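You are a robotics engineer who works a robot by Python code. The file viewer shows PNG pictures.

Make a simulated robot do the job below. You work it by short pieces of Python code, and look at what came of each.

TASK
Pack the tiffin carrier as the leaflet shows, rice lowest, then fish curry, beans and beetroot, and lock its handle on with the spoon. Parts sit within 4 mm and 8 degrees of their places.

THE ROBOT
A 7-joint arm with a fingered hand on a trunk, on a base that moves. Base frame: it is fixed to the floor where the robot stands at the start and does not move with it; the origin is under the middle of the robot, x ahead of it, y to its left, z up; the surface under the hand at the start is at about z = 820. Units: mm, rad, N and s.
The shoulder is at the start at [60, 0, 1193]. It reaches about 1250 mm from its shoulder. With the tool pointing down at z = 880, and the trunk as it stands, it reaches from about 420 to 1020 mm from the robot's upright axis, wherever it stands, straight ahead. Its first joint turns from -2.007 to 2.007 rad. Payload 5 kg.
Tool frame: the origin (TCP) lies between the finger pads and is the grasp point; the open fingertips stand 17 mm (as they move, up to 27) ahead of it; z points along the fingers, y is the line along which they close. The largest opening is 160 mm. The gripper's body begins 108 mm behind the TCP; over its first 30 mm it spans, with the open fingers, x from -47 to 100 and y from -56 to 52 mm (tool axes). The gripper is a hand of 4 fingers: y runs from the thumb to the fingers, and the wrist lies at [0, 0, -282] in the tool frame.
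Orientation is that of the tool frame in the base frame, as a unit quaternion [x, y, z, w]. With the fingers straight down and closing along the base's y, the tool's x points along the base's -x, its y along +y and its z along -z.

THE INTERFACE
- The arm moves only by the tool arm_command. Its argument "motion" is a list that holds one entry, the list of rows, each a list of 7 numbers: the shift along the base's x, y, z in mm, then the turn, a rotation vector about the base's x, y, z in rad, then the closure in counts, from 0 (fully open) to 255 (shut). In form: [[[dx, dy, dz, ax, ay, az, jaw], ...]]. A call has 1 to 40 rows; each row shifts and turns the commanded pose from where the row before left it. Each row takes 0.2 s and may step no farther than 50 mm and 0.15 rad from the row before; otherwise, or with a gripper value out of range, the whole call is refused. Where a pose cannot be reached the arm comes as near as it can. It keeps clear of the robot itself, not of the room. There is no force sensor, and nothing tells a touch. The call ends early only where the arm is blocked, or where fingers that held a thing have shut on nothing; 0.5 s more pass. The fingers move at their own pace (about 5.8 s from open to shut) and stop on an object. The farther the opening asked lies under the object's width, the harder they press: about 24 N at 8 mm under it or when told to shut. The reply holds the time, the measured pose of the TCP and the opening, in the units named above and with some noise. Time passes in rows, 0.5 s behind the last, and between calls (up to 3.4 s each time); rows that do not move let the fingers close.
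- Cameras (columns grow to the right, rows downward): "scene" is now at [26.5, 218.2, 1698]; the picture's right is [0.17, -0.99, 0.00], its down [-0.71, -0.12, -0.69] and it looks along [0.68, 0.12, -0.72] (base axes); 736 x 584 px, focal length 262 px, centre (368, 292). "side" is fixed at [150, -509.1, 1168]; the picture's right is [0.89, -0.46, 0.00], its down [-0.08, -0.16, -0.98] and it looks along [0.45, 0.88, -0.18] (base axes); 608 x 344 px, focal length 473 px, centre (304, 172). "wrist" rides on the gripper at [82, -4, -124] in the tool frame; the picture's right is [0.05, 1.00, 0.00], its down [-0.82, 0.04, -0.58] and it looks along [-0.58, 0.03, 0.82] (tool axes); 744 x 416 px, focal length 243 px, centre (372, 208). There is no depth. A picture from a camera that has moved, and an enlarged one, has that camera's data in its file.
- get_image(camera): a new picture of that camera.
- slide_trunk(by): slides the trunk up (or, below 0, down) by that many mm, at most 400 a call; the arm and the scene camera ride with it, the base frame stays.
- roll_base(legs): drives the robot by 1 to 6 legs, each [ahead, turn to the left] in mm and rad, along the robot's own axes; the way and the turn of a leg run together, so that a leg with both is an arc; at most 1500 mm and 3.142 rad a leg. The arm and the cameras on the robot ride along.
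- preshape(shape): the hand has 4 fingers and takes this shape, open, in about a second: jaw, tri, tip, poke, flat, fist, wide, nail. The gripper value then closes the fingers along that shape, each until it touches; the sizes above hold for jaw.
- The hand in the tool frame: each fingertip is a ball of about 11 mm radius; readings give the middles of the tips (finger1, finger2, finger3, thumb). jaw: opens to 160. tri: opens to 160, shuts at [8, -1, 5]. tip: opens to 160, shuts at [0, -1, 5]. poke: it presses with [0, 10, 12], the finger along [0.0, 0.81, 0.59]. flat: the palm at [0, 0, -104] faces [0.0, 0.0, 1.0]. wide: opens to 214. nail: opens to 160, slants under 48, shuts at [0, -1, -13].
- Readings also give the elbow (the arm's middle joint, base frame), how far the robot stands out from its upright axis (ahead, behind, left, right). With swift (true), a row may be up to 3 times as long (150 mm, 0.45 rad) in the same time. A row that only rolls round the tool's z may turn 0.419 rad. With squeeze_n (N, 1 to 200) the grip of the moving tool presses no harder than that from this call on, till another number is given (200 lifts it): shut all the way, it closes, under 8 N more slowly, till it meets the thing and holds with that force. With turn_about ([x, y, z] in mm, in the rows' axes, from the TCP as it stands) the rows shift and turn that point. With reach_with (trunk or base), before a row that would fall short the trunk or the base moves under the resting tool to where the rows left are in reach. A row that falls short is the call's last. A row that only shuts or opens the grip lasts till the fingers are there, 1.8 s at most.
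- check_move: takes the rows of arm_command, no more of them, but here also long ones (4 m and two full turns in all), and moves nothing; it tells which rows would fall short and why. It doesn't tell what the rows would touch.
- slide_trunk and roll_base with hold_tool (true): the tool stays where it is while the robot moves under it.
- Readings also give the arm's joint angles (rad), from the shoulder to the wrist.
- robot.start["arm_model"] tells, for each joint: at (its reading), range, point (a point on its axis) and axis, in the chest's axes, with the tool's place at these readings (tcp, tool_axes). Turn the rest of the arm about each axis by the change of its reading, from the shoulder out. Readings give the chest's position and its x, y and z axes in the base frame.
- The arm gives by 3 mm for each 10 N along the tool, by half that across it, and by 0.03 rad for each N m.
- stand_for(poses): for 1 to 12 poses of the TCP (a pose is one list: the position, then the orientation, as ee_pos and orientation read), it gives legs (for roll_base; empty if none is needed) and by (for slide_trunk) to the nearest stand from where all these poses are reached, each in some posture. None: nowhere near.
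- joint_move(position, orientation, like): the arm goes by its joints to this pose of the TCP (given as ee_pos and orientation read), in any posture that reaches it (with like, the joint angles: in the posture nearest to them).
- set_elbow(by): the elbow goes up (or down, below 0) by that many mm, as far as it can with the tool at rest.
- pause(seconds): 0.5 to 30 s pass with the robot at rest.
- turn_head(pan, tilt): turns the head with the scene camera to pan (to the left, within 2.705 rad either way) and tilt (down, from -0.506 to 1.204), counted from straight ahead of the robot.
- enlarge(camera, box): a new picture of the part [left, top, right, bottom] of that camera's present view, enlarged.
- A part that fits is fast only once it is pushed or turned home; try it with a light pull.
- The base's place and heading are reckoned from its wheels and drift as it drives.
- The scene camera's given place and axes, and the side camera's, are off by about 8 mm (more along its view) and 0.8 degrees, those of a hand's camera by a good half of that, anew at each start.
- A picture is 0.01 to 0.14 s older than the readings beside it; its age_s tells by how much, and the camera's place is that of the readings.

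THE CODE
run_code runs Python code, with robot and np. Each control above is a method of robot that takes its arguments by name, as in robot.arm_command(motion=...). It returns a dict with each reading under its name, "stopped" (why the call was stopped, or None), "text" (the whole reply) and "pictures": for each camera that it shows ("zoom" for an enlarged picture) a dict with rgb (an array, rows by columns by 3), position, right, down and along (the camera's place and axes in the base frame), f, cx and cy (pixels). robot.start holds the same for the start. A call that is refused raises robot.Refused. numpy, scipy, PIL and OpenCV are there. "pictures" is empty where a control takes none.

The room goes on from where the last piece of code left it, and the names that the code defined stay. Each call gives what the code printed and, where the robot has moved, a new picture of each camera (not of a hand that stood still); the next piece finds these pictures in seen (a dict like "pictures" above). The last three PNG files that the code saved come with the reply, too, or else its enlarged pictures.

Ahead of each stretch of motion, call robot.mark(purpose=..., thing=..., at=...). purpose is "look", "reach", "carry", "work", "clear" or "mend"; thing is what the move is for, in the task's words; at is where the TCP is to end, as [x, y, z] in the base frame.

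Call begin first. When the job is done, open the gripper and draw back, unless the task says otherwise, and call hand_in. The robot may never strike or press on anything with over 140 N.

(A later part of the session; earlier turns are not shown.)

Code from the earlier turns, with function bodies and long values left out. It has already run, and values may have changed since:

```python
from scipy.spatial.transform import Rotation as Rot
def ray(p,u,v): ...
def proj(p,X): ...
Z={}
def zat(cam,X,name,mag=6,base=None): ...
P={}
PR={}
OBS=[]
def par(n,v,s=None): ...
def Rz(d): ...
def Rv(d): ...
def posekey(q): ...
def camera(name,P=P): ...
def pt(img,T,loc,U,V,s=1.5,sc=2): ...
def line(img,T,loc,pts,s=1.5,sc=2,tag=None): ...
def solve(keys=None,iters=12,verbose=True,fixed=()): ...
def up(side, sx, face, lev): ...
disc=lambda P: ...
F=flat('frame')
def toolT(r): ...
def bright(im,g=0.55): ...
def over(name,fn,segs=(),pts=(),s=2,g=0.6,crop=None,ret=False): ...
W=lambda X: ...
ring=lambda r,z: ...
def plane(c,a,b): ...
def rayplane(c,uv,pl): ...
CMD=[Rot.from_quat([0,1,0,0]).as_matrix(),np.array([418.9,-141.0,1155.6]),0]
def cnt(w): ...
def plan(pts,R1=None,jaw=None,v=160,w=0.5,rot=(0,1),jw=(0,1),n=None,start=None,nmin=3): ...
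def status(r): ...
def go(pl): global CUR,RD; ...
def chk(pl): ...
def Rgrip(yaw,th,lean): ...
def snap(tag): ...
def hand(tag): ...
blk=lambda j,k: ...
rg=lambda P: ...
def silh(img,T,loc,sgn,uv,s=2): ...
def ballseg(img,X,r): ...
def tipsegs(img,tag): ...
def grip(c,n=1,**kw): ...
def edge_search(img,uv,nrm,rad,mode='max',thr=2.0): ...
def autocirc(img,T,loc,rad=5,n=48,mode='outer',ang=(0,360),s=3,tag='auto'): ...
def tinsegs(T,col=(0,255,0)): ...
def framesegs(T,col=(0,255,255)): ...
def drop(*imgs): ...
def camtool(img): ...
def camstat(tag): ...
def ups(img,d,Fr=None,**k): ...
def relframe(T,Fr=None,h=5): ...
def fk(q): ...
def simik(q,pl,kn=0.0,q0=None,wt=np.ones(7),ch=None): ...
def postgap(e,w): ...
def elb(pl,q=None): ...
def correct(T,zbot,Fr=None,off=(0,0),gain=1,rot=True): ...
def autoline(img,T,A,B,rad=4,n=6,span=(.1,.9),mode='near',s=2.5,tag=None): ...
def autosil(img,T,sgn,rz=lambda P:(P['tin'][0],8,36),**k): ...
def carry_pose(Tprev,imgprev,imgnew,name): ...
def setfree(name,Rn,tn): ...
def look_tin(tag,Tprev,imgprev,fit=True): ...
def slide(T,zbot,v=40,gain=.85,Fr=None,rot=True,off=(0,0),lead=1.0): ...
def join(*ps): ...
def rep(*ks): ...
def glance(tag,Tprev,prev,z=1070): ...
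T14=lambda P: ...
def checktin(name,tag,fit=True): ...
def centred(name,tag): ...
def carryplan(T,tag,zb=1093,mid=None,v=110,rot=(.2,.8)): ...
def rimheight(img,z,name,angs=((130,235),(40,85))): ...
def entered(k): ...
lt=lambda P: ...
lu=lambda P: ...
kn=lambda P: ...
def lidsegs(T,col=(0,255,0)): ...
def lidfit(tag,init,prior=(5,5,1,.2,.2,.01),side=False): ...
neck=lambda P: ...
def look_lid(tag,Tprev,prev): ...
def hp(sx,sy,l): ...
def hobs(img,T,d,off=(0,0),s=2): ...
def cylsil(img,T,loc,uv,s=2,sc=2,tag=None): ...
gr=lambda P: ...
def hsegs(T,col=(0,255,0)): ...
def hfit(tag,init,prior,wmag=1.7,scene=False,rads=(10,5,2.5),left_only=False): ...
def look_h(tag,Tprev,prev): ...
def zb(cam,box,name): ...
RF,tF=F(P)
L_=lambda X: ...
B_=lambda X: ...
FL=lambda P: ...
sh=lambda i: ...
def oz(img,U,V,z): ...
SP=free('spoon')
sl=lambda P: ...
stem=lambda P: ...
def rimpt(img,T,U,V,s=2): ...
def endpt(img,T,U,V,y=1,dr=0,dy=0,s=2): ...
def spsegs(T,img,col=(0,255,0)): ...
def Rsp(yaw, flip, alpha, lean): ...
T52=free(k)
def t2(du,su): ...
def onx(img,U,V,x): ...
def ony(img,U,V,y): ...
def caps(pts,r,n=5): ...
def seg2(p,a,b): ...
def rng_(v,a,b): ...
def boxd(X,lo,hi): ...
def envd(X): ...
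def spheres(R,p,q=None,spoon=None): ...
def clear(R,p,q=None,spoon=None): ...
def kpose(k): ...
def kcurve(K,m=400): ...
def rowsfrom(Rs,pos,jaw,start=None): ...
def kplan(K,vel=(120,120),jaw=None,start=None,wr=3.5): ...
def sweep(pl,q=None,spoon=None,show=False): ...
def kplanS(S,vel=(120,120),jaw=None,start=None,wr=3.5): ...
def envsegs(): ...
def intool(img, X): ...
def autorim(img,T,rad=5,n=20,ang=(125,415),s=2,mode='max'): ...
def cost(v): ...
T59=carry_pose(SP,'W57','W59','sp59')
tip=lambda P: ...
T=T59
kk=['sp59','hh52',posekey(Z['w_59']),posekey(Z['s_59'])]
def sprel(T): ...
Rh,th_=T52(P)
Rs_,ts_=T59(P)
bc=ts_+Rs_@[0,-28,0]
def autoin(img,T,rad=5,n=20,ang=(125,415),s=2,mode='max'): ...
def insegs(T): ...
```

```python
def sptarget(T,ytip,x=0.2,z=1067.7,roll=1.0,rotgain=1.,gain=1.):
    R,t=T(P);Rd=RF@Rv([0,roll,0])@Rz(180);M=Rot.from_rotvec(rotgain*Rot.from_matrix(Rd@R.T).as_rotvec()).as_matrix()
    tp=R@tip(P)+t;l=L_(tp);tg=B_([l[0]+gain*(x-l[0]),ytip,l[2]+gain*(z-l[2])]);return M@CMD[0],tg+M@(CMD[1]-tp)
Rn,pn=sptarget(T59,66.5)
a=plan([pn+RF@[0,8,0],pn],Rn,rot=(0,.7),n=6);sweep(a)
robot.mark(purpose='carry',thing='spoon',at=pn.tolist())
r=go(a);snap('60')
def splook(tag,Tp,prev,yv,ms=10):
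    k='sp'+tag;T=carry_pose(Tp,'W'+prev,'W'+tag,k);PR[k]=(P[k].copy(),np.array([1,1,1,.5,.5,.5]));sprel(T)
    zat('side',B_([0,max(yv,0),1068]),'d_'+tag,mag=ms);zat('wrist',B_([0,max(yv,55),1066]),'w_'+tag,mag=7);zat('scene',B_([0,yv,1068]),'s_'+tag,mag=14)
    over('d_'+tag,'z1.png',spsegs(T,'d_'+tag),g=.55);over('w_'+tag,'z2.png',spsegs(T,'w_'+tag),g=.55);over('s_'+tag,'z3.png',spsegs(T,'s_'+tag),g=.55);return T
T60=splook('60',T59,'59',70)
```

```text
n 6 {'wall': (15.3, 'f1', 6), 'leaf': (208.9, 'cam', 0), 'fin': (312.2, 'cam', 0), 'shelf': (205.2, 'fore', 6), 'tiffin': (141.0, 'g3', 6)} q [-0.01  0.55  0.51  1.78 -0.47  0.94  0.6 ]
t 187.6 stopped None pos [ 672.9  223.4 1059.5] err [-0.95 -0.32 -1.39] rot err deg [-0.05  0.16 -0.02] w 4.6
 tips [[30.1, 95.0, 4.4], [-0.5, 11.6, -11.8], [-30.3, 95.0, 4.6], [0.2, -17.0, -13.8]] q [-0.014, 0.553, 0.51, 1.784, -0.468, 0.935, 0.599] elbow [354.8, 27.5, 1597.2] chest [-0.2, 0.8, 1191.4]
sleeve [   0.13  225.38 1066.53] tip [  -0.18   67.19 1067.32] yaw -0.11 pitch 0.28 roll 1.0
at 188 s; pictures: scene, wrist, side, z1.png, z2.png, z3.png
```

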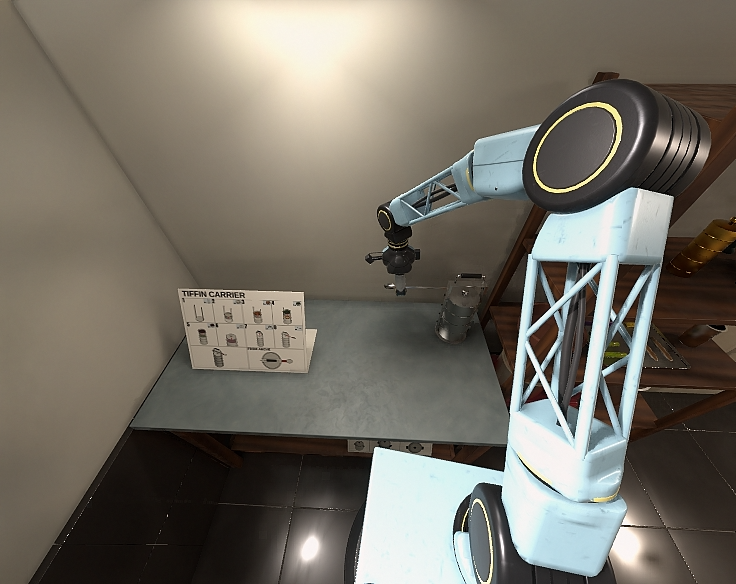

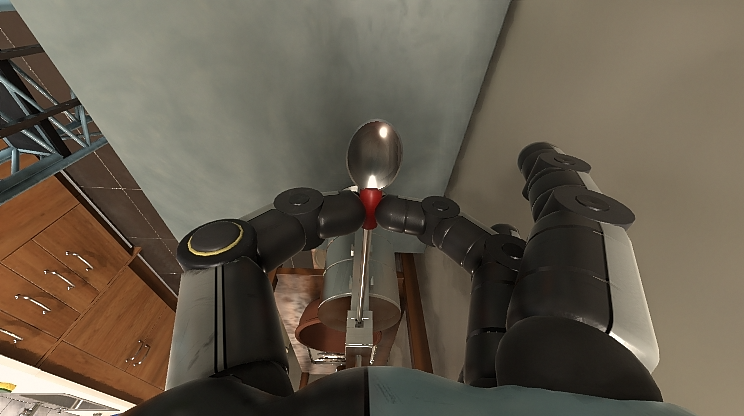

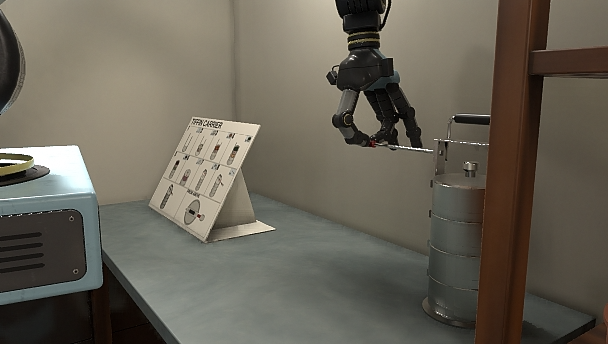

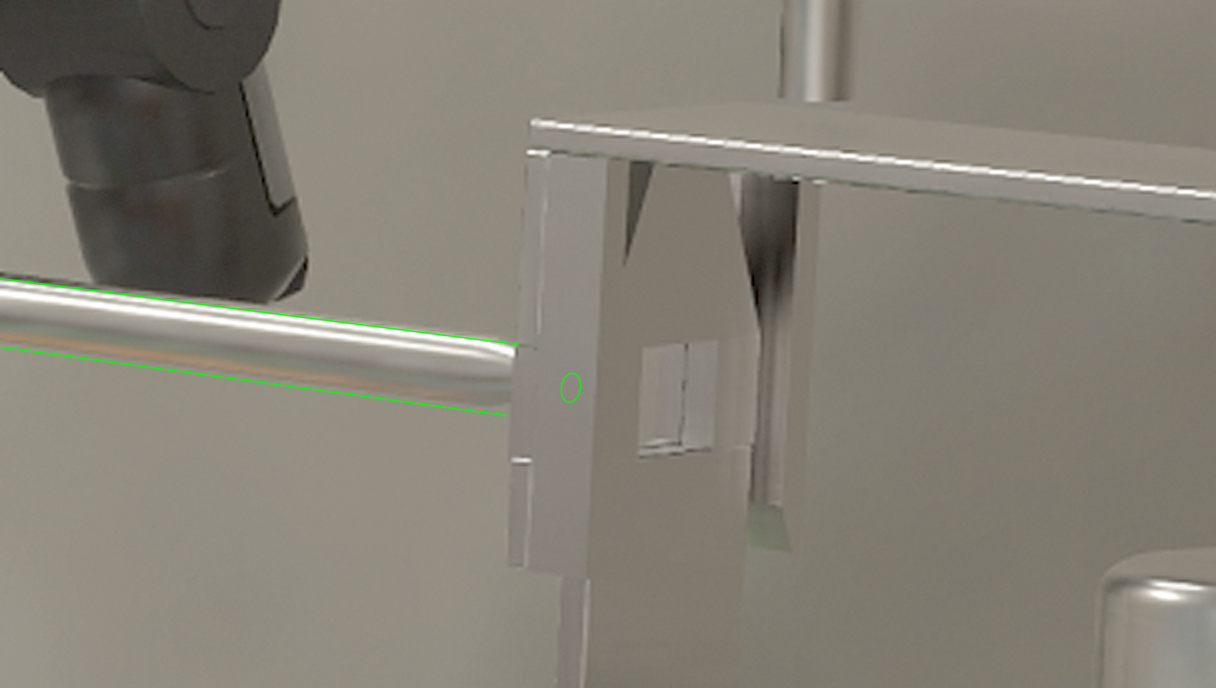

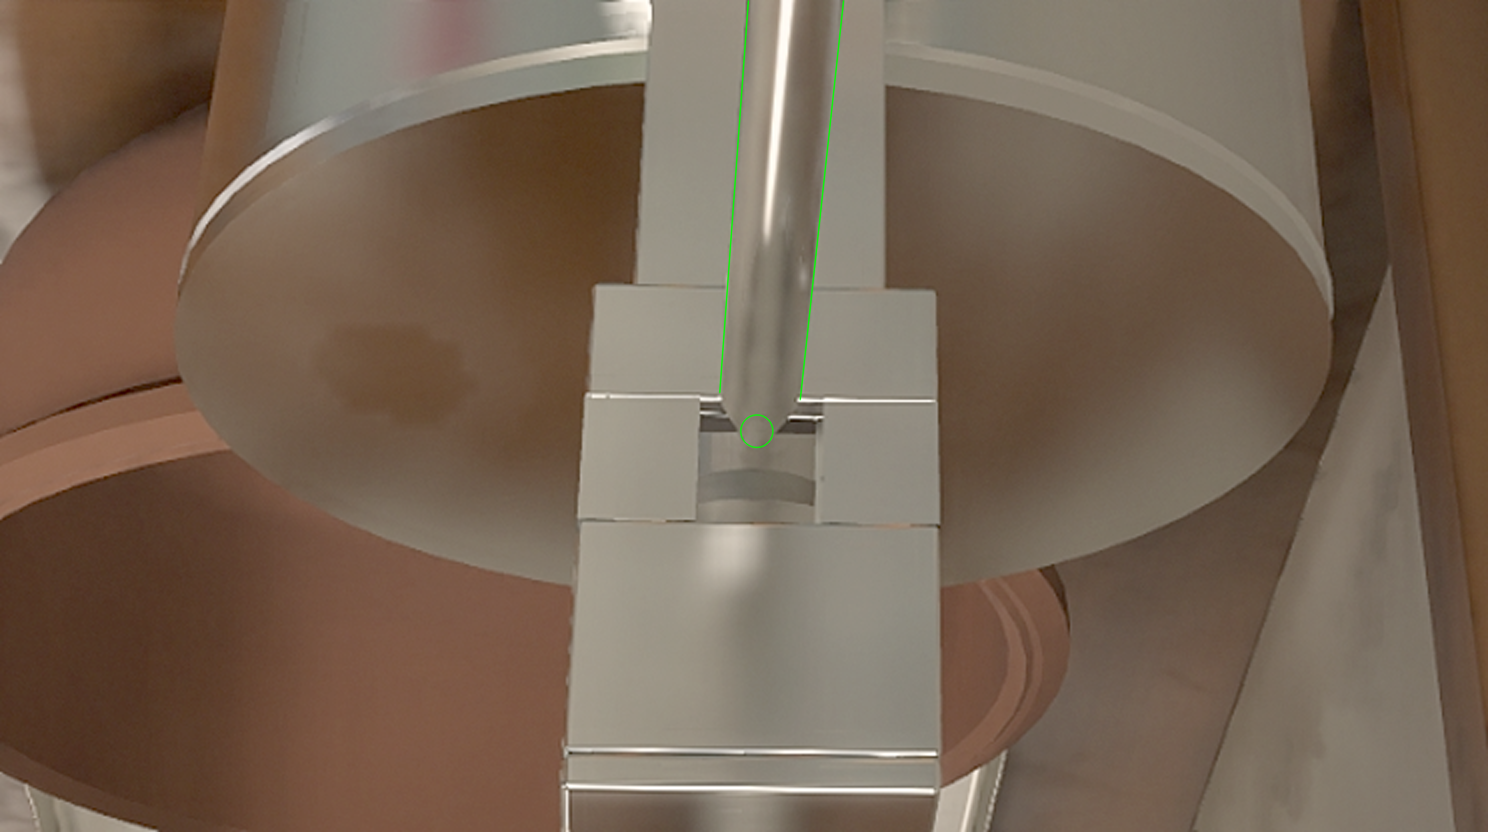

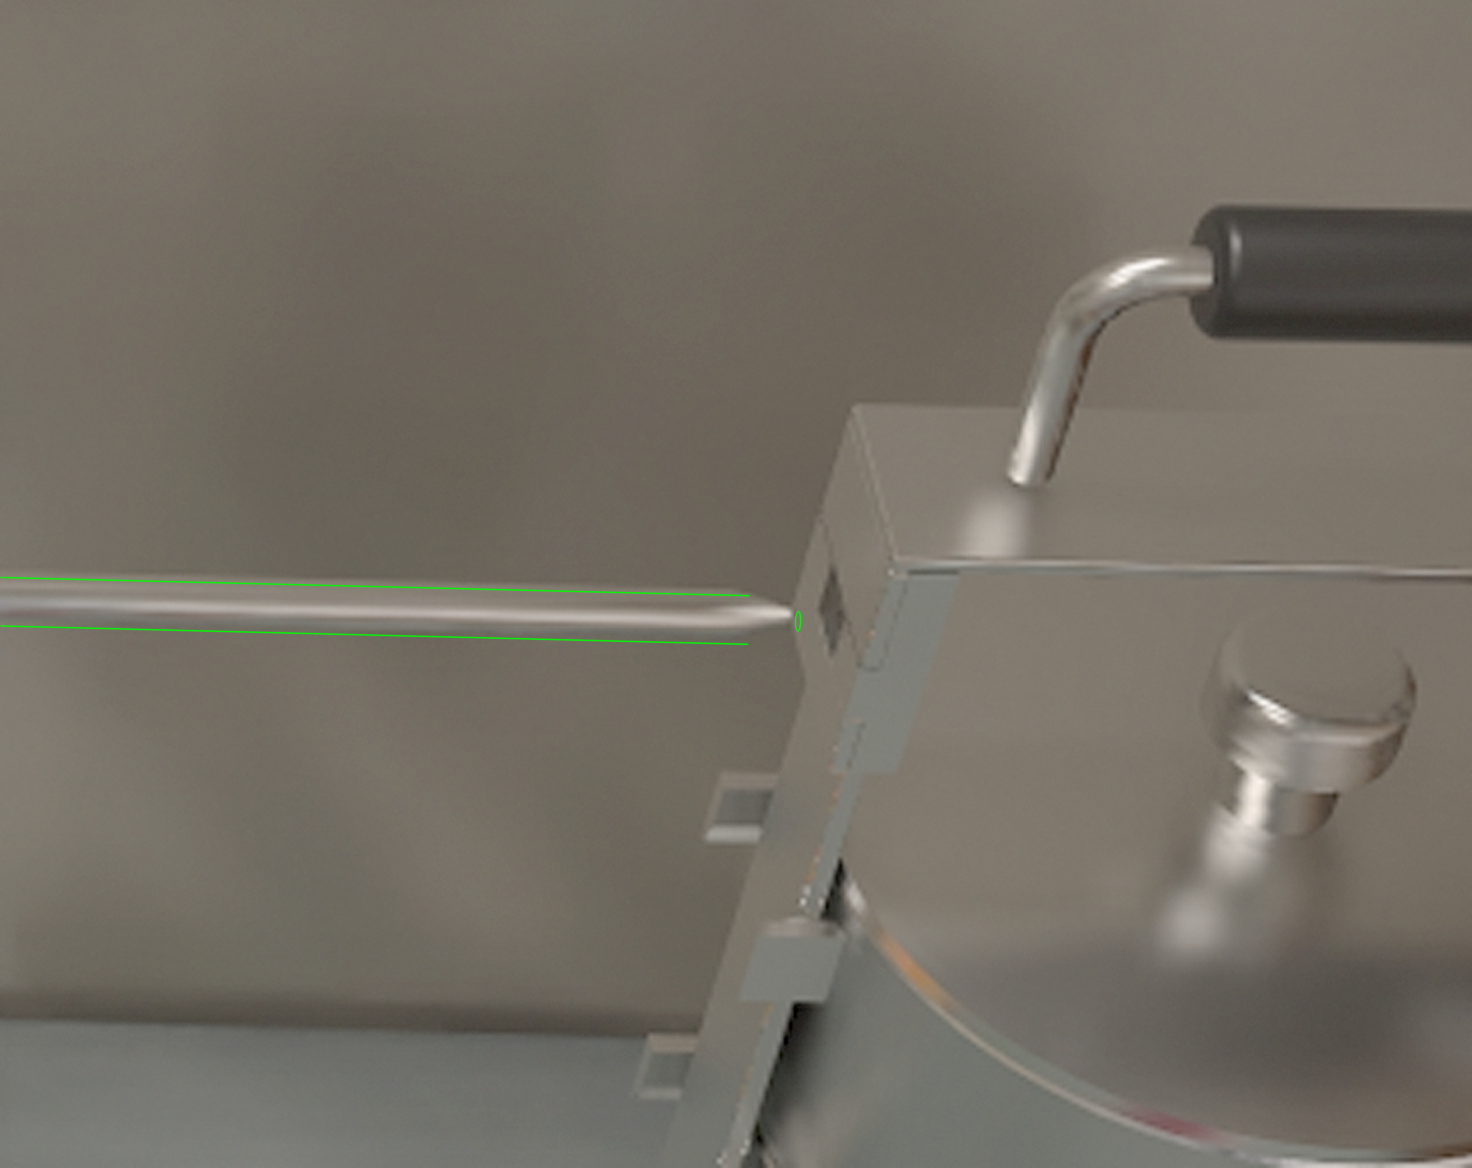

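```python
def feed(dist,steps,dx=0,dz=0,Rn=None):
    s=np.r_[0,np.cumsum(steps)];s=s/s[-1]*dist;Rn=CMD[0] if Rn is None else Rn
    pos=np.array([CMD[1]+RF@[dx*(i>0),-d,dz*(i>0)] for i,d in enumerate(s)]);return rowsfrom([CMD[0]]+[Rn]*(len(s)-1),pos,None)
a=feed(116.5,[1.5,3,4,4,5,6,8,10,11,11,11,11,11,9,7,4],dx=0,dz=-.5);sweep(a)
robot.mark(purpose='work',thing='spoon',at=(a['end'][1]+RF@[0,-28,0]).tolist())
r=go(a);snap('61');T61=splook('61',T59,'59',-10,ms=6)
```

```text
n 16 {'wall': (15.3, 'f1', 0), 'leaf': (221.7, 'cam', 0), 'fin': (324.4, 'cam', 0), 'shelf': (168.1, 'fore', 16), 'tiffin': (32.5, 'th', 16)} q [ 0.17  0.51  0.5   1.84 -0.46  0.89  0.42]
t 191.1 stopped None pos [ 688.1  109.2 1060.5] err [-1.09  0.96  0.11] rot err deg [-0.05  0.16 -0.02] w 4.6
 tips [[30.1, 95.0, 4.4], [-0.5, 11.6, -11.8], [-30.3, 95.0, 4.6], [0.2, -17.0, -13.8]] q [0.162, 0.515, 0.496, 1.841, -0.457, 0.888, 0.422] elbow [337.3, -28.9, 1610.1] chest [-0.1, 0.5, 1190.8]
sleeve [   1.35  110.55 1067.65] tip [   1.29  -47.64 1067.83] yaw -0.02 pitch 0.07 roll 0.5
at 191 s; pictures: scene, wrist, side, z1.png, z2.png, z3.png
```

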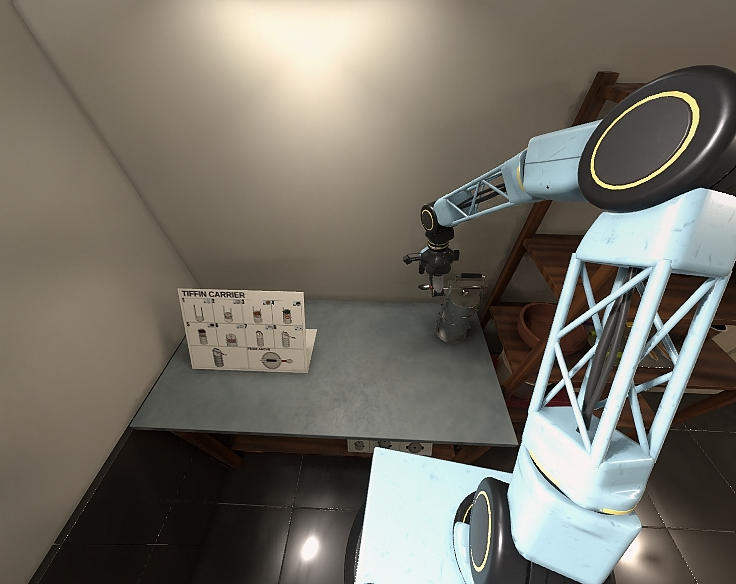

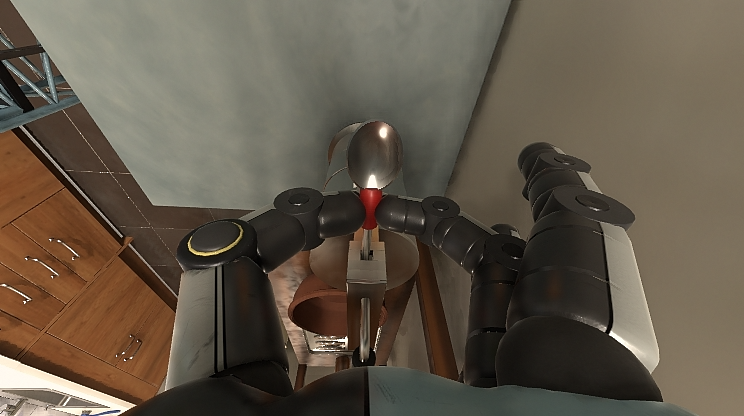

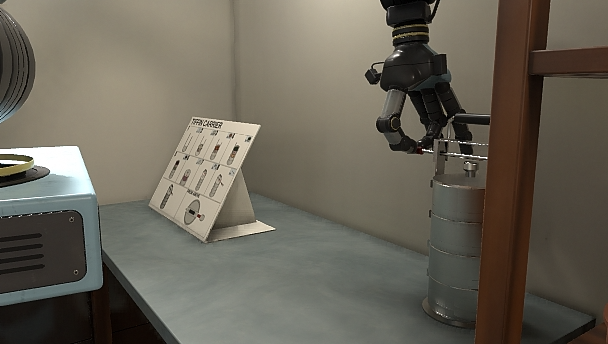

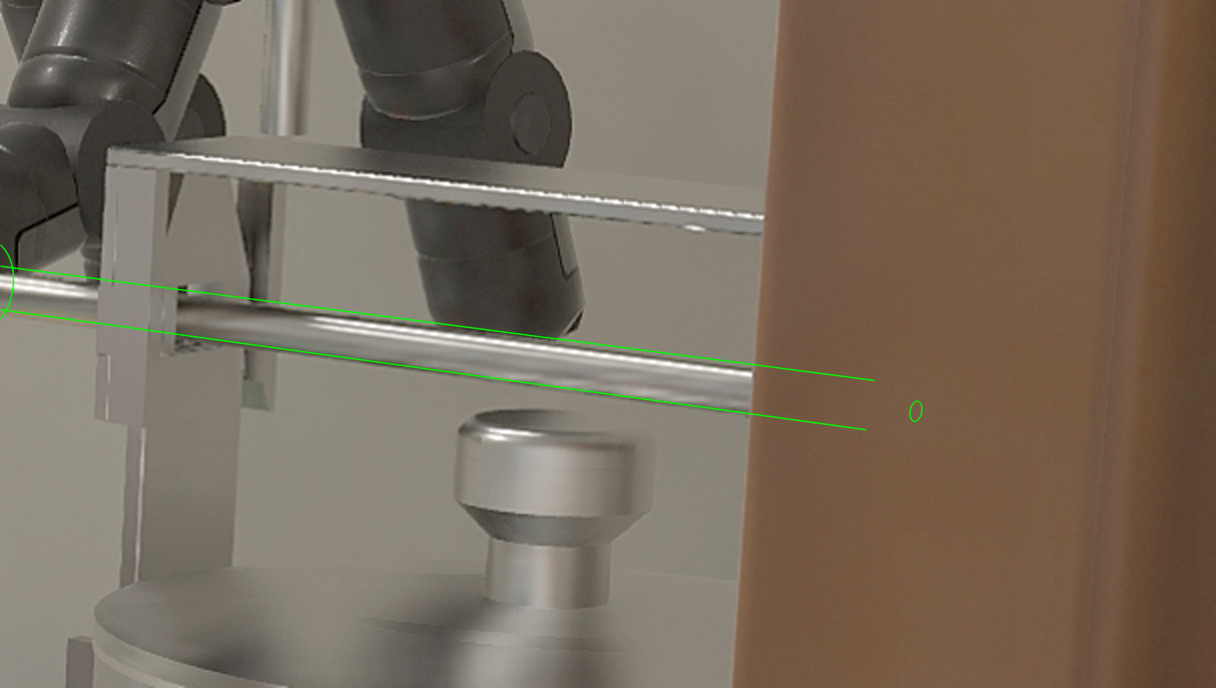

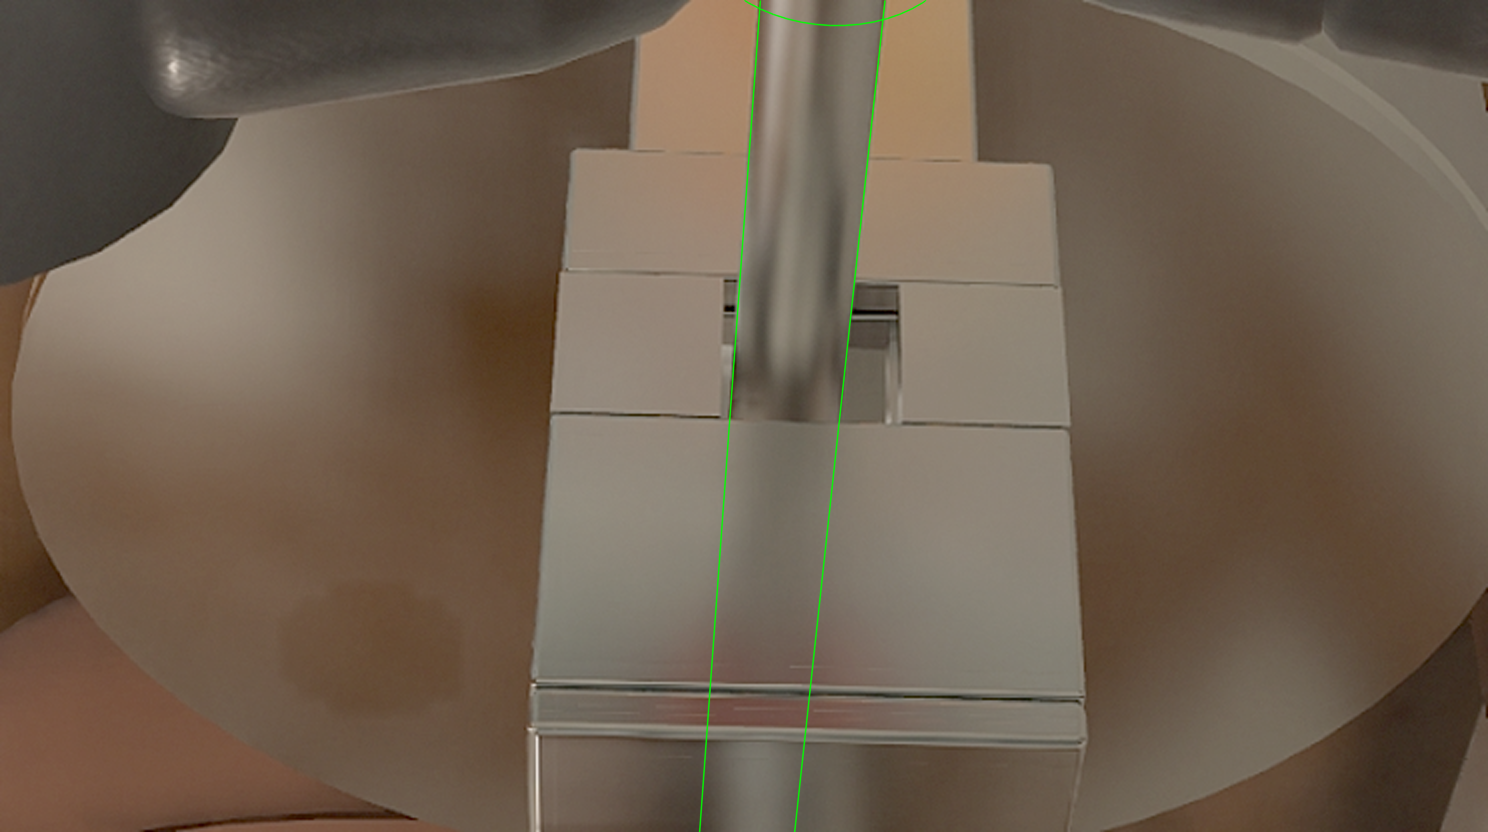

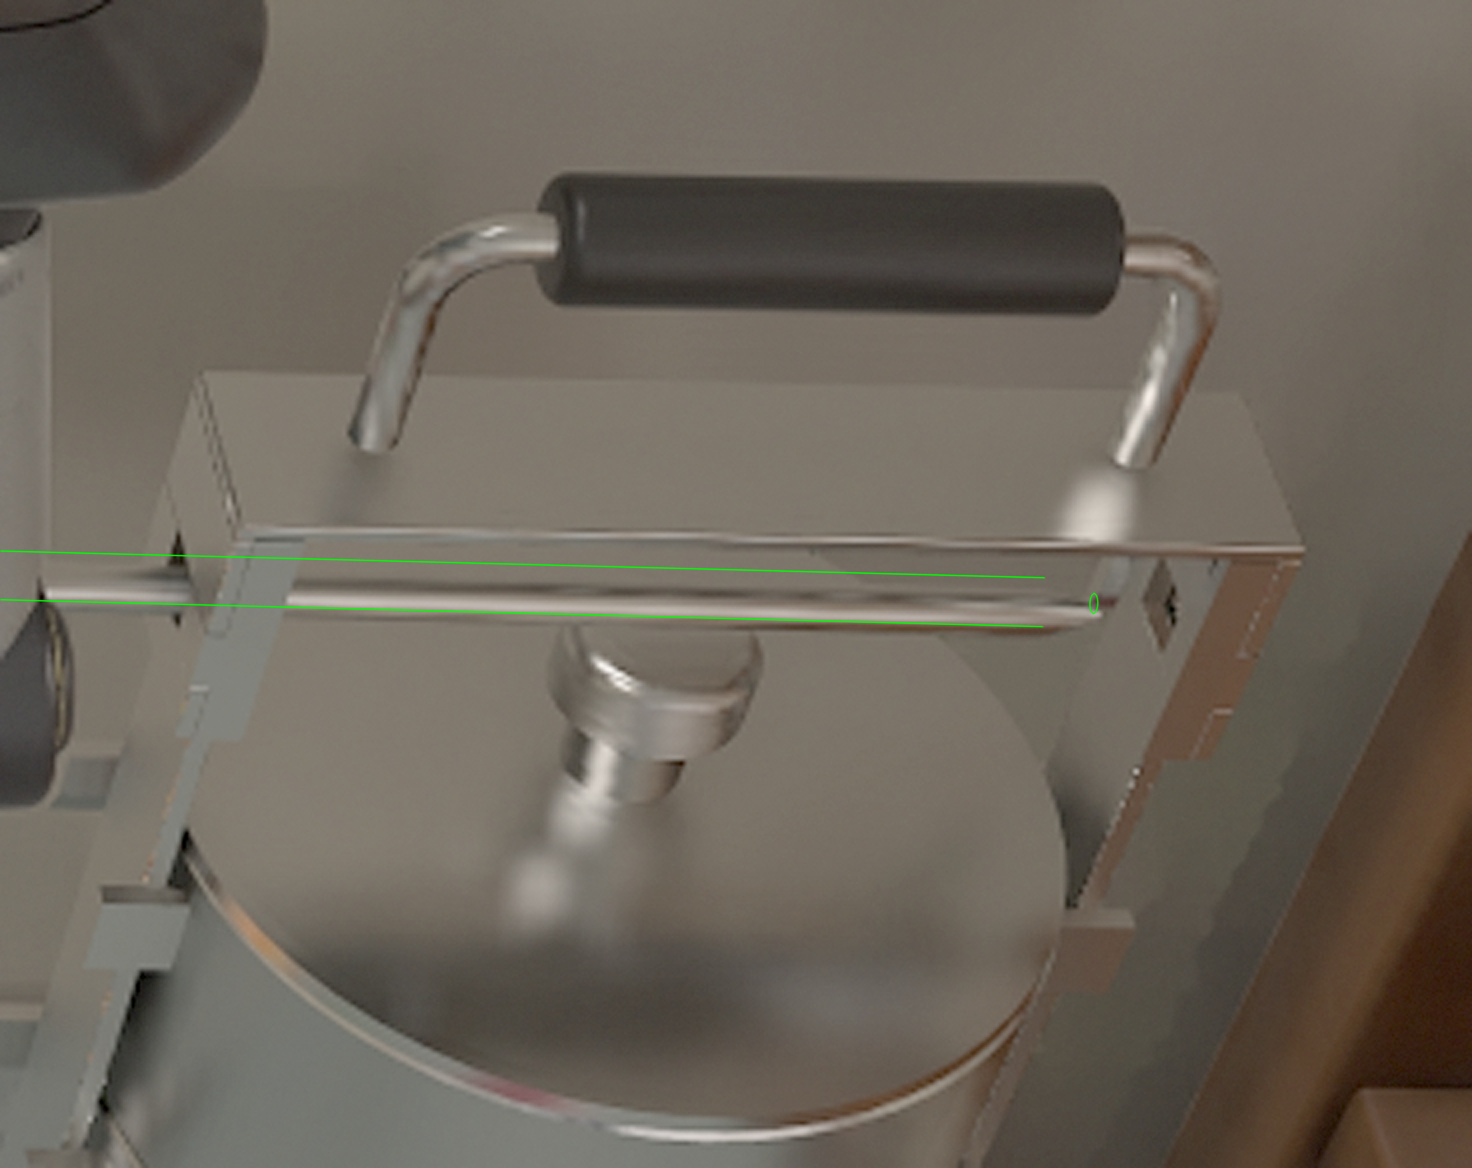

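```python
a=feed(29.3,[1.5,3,3,3,3,3,4,4,3,1.5],dx=.7,dz=.1);sweep(a)
robot.mark(purpose='work',thing='spoon',at=a['end'][1].tolist())
r=go(a);snap('62');T62=splook('62',T59,'59',20,ms=5)
zat('scene',B_([0,25,1068]),'s_62',mag=10);over('s_62','z3.png',g=.55)
```

```text
n 10 {'wall': (14.6, 'f1', 1), 'leaf': (330.4, 'cam', 0), 'fin': (429.6, 'cam', 0), 'shelf': (154.8, 'fore', 10), 'tiffin': (3.2, 'th', 10)} q [ 0.21  0.51  0.49  1.84 -0.45  0.88  0.37]
t 193.5 stopped None pos [ 691.8   78.3 1061.4] err [-1.94 -0.98  0.91] rot err deg [-0.05  0.16 -0.02] w 4.3
 tips [[30.1, 95.0, 4.4], [-0.5, 11.6, -11.8], [-30.3, 94.7, 5.1], [0.2, -17.0, -13.8]] q [0.222, 0.511, 0.508, 1.845, -0.464, 0.887, 0.379] elbow [336.2, -40.1, 1609.2] chest [-0.1, 0.6, 1190.7]
sleeve [   0.99   79.59 1067.76] tip [   0.55  -78.6  1068.27] yaw -0.16 pitch 0.18 roll 0.7
at 193 s; pictures: scene, wrist, side, z1.png, z2.png, z3.png
```

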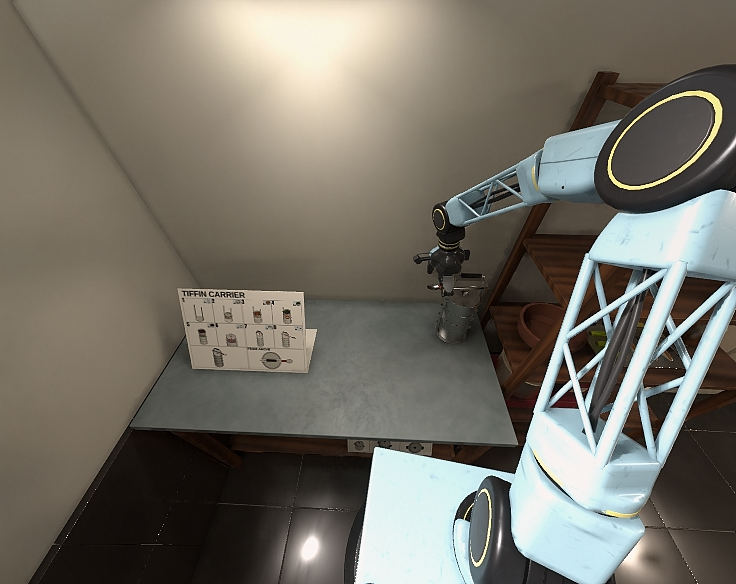

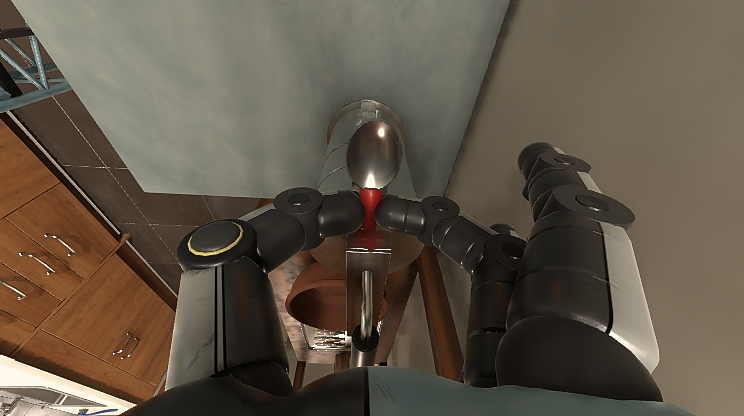

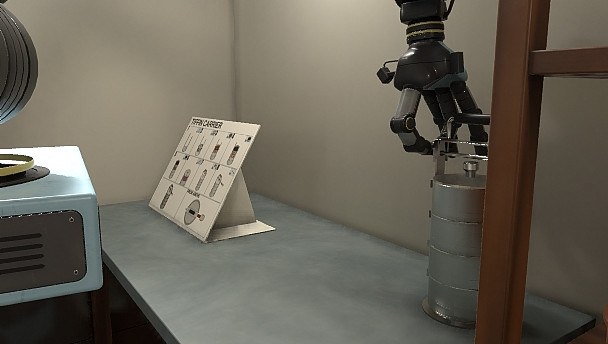

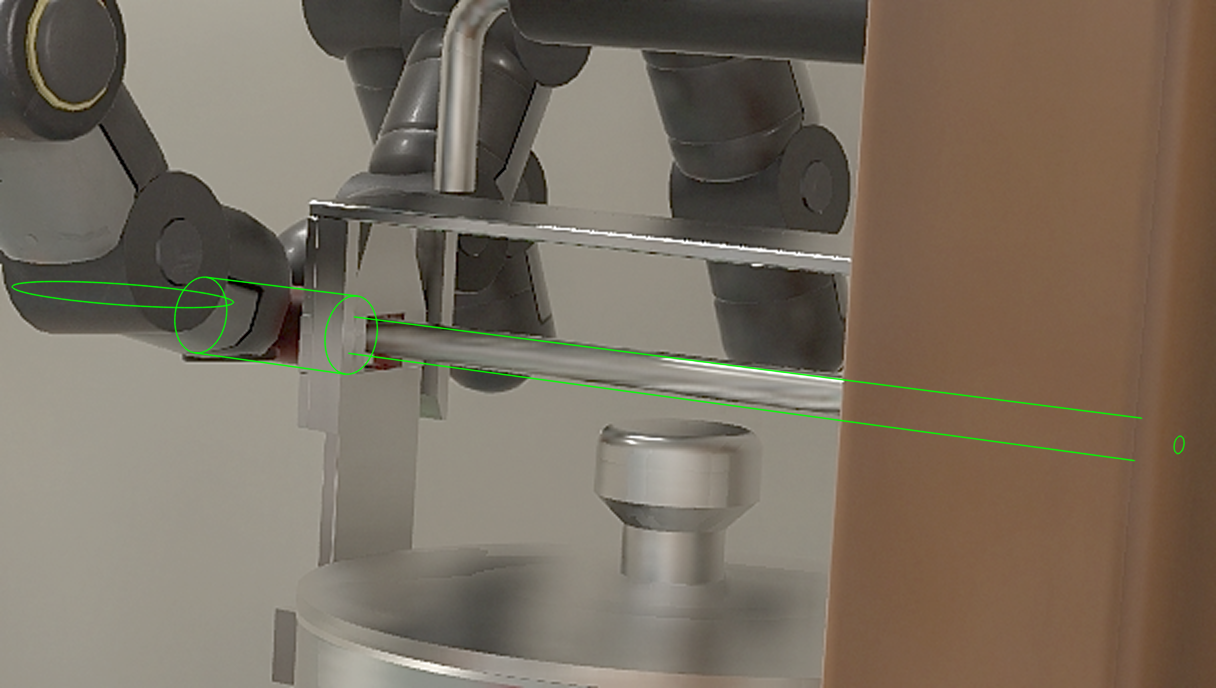

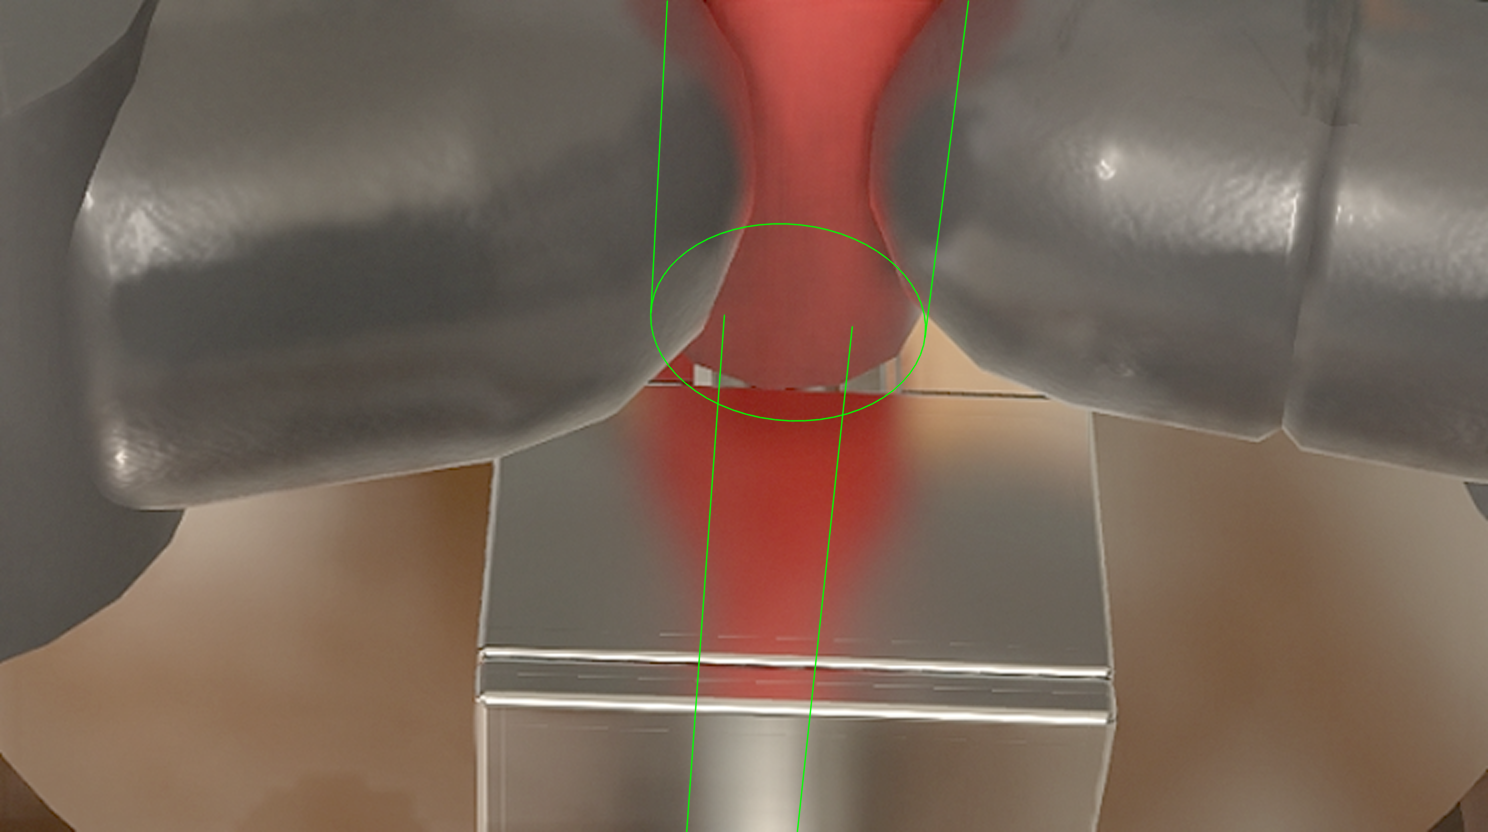

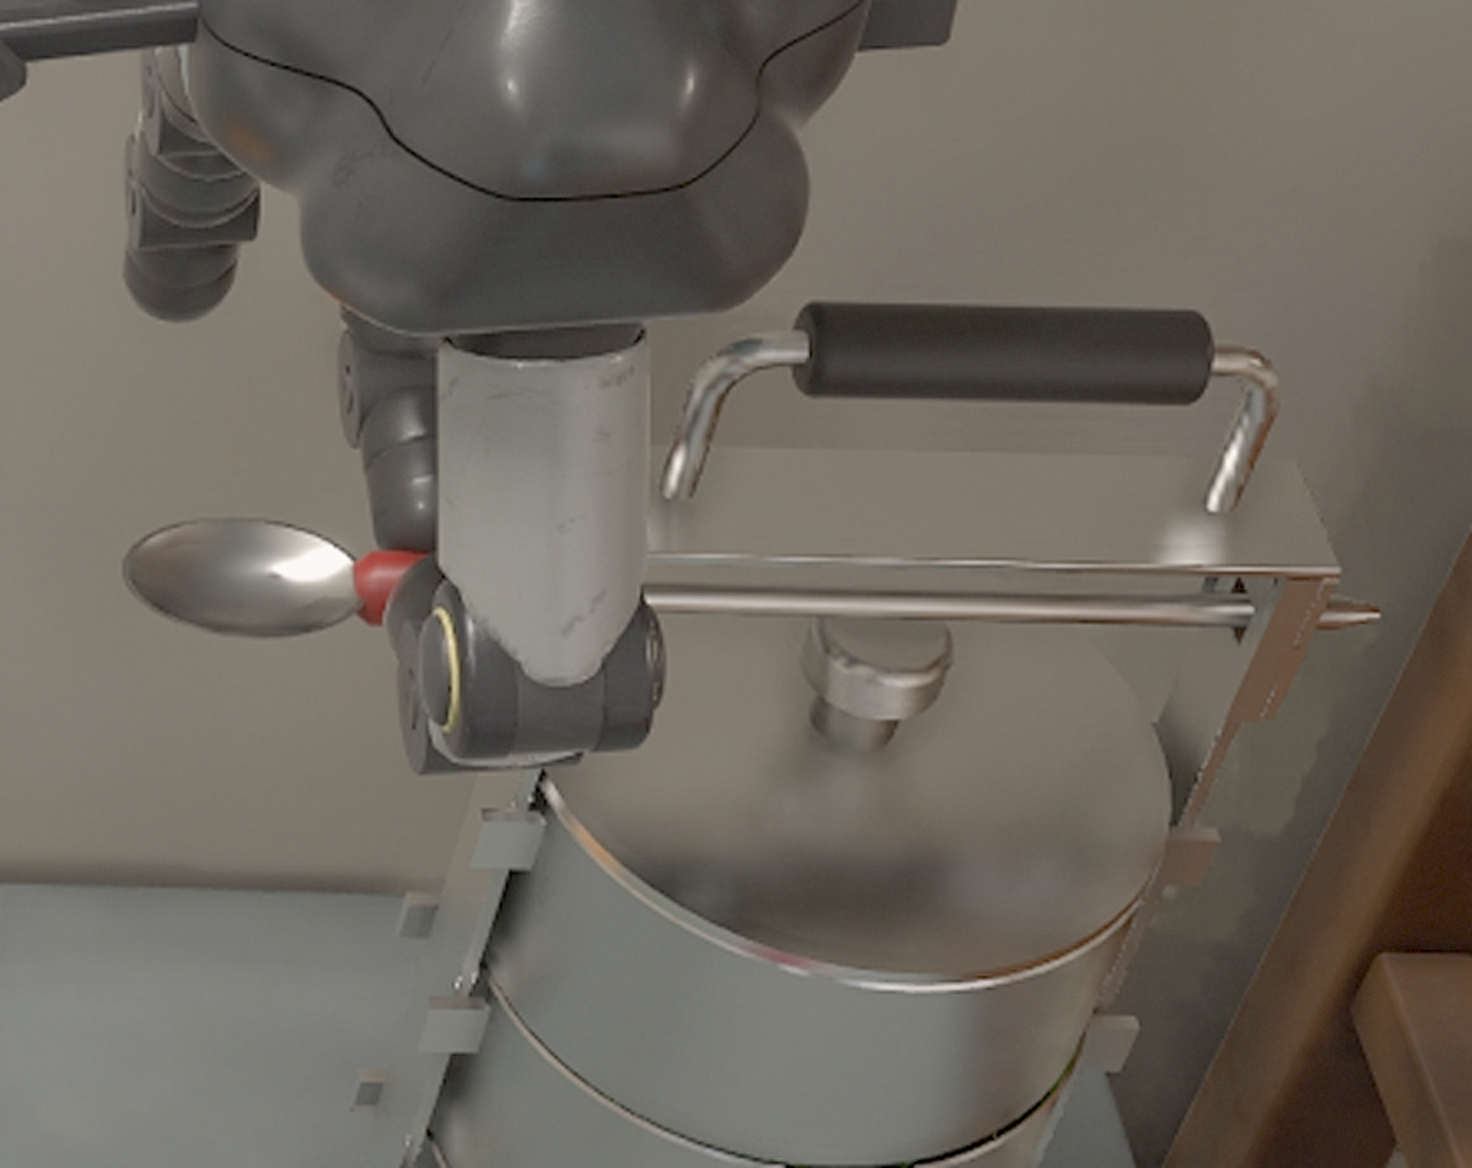

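```python
T=T62
pt('s_62',T,tip,1380,616);pt('s_62',T52,hp(-1,-1,'top'),1339,567);pt('s_62',T52,hp(1,-1,'top'),1294,458,s=3)
cylsil('s_62',T,stem,[(1200,594),(1199,628)],s=3)
pt('w_62',T52,hp(-1,1,'top'),478,697,s=3);pt('w_62',T52,hp(1,1,'top'),1114,718,s=3);pt('w_62',T52,hp(-1,1,'ht'),693,386,s=3);pt('w_62',T52,hp(1,1,'ht'),902,392,s=3)
Rs_,ts_=T(P);zat('wrist',ts_+Rs_@[0,-28,0],'w_62b',mag=4.2)
kk=['sp62',posekey(Z['w_62']),posekey(Z['s_62'])]
autoin('w_62b',T,4)
for rad in (5,2.5): autoin('s_62',T,rad,ang=(120,420),s=3,mode='near');solve(kk)
sprel(T);print('gap',L_(T(P)[1])[1]-P['sd'][1]-62.5)
# the leaflet's top view, rectified on the card's plane
def oncard(U,V):
    o,d=ray(camera('s_leafA'),U/2,V/2);o=L_(o);d=d@RF;n=np.array([1085.4-825,0,-(205.5-57.2)]);return (o+d*((np.array([-205.5,0,825])-o)@n)/(d@n))[1]
ys={k:oncard(*v) for k,v in dict(tip=(395,836),hl=(437,838),hr=(821,851),sf=(830,852),sb=(925,855),be=(1047,861),gl=(531,841),gr=(724,847)).items()}
sc=(P['sd'][3]-P['sd'][4]+P['sd'][5])/(ys['tip']-ys['be']);c0=(ys['hl']+ys['hr'])/2;print({k:round((c0-v)*sc,1) for k,v in ys.items()})
over('s_62','z1.png',spsegs(T,'s_62')+hsegs(T52),g=.55,crop=(0,250,1472,850))
```

```text
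{'s_62': (1.11, 2.6), 'w_62': (1.66, 2.1), 'w_62b': (0.45, 0.8)}
{'s_62': (0.67, 1.9), 'w_62': (1.64, 2.2), 'w_62b': (0.43, 0.7)}
sleeve [  -0.34   78.8  1067.76] tip [  -1.52  -79.38 1068.63] yaw -0.43 pitch 0.31 roll 0.1
gap 0.5531896904757687
{'tip': np.float64(-76.4), 'hl': np.float64(-62.7), 'hr': np.float64(62.7), 'sf': np.float64(65.6), 'sb': np.float64(96.5), 'be': np.float64(136.1), 'gl': np.float64(-31.9), 'gr': np.float64(31.1)}
at 193 s; pictures: z1.png
```

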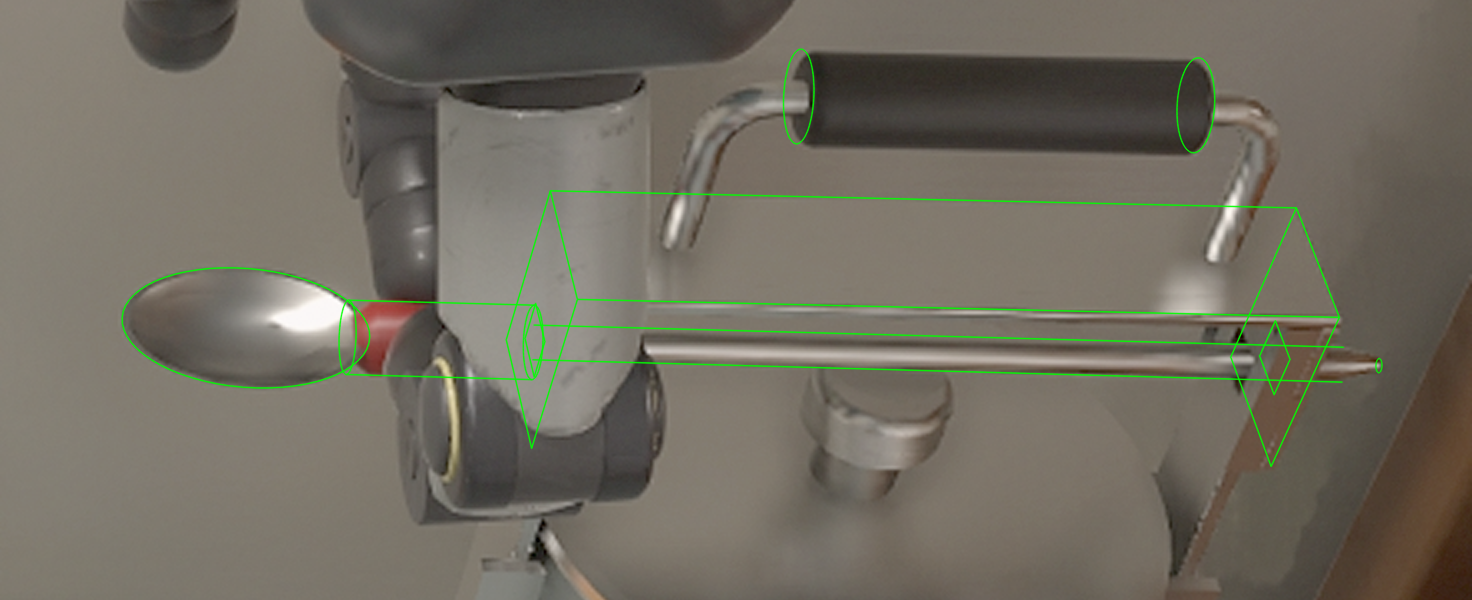

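```python
a=feed(-1.8,[1,1],dx=.2,dz=-.6)
robot.mark(purpose='work',thing='spoon',at=a['end'][1].tolist())
r=go(a);snap('63')
k='sp63';T63=carry_pose(T62,'W62','W63',k);PR[k]=(P[k].copy(),np.array([2,2,2,.5,.5,.5]));T=T63;sprel(T)
zat('scene',B_([0,25,1068]),'s_63',mag=10);zat('wrist',B_([0,55,1066]),'w_63',mag=7);Rs_,ts_=T(P);zat('wrist',ts_+Rs_@[0,-28,0],'w_63b',mag=4.2)
over('s_63','z1.png',spsegs(T,'s_63')[:1]+hsegs(T52)[:1],g=.55);over('w_63','z2.png',g=.55)
```

```text
t 194.3 stopped None pos [ 693.1   81.9 1061.7] err [-0.6   0.8   1.81] rot err deg [-0.14  0.23 -0.02] w 4.3
 tips [[30.1, 95.0, 4.4], [-0.5, 11.6, -11.8], [-30.3, 94.7, 5.1], [0.2, -17.0, -13.8]] q [0.216, 0.513, 0.508, 1.845, -0.464, 0.885, 0.384] elbow [331.8, -38.4, 1609.5] chest [-0.2, 0.7, 1190.7]
sleeve [   1.1    82.08 1066.89] tip [   0.18  -76.1  1066.89] yaw -0.33 pitch 0.00 roll 0.0
at 194 s; pictures: scene, wrist, side, z1.png, z2.png
```

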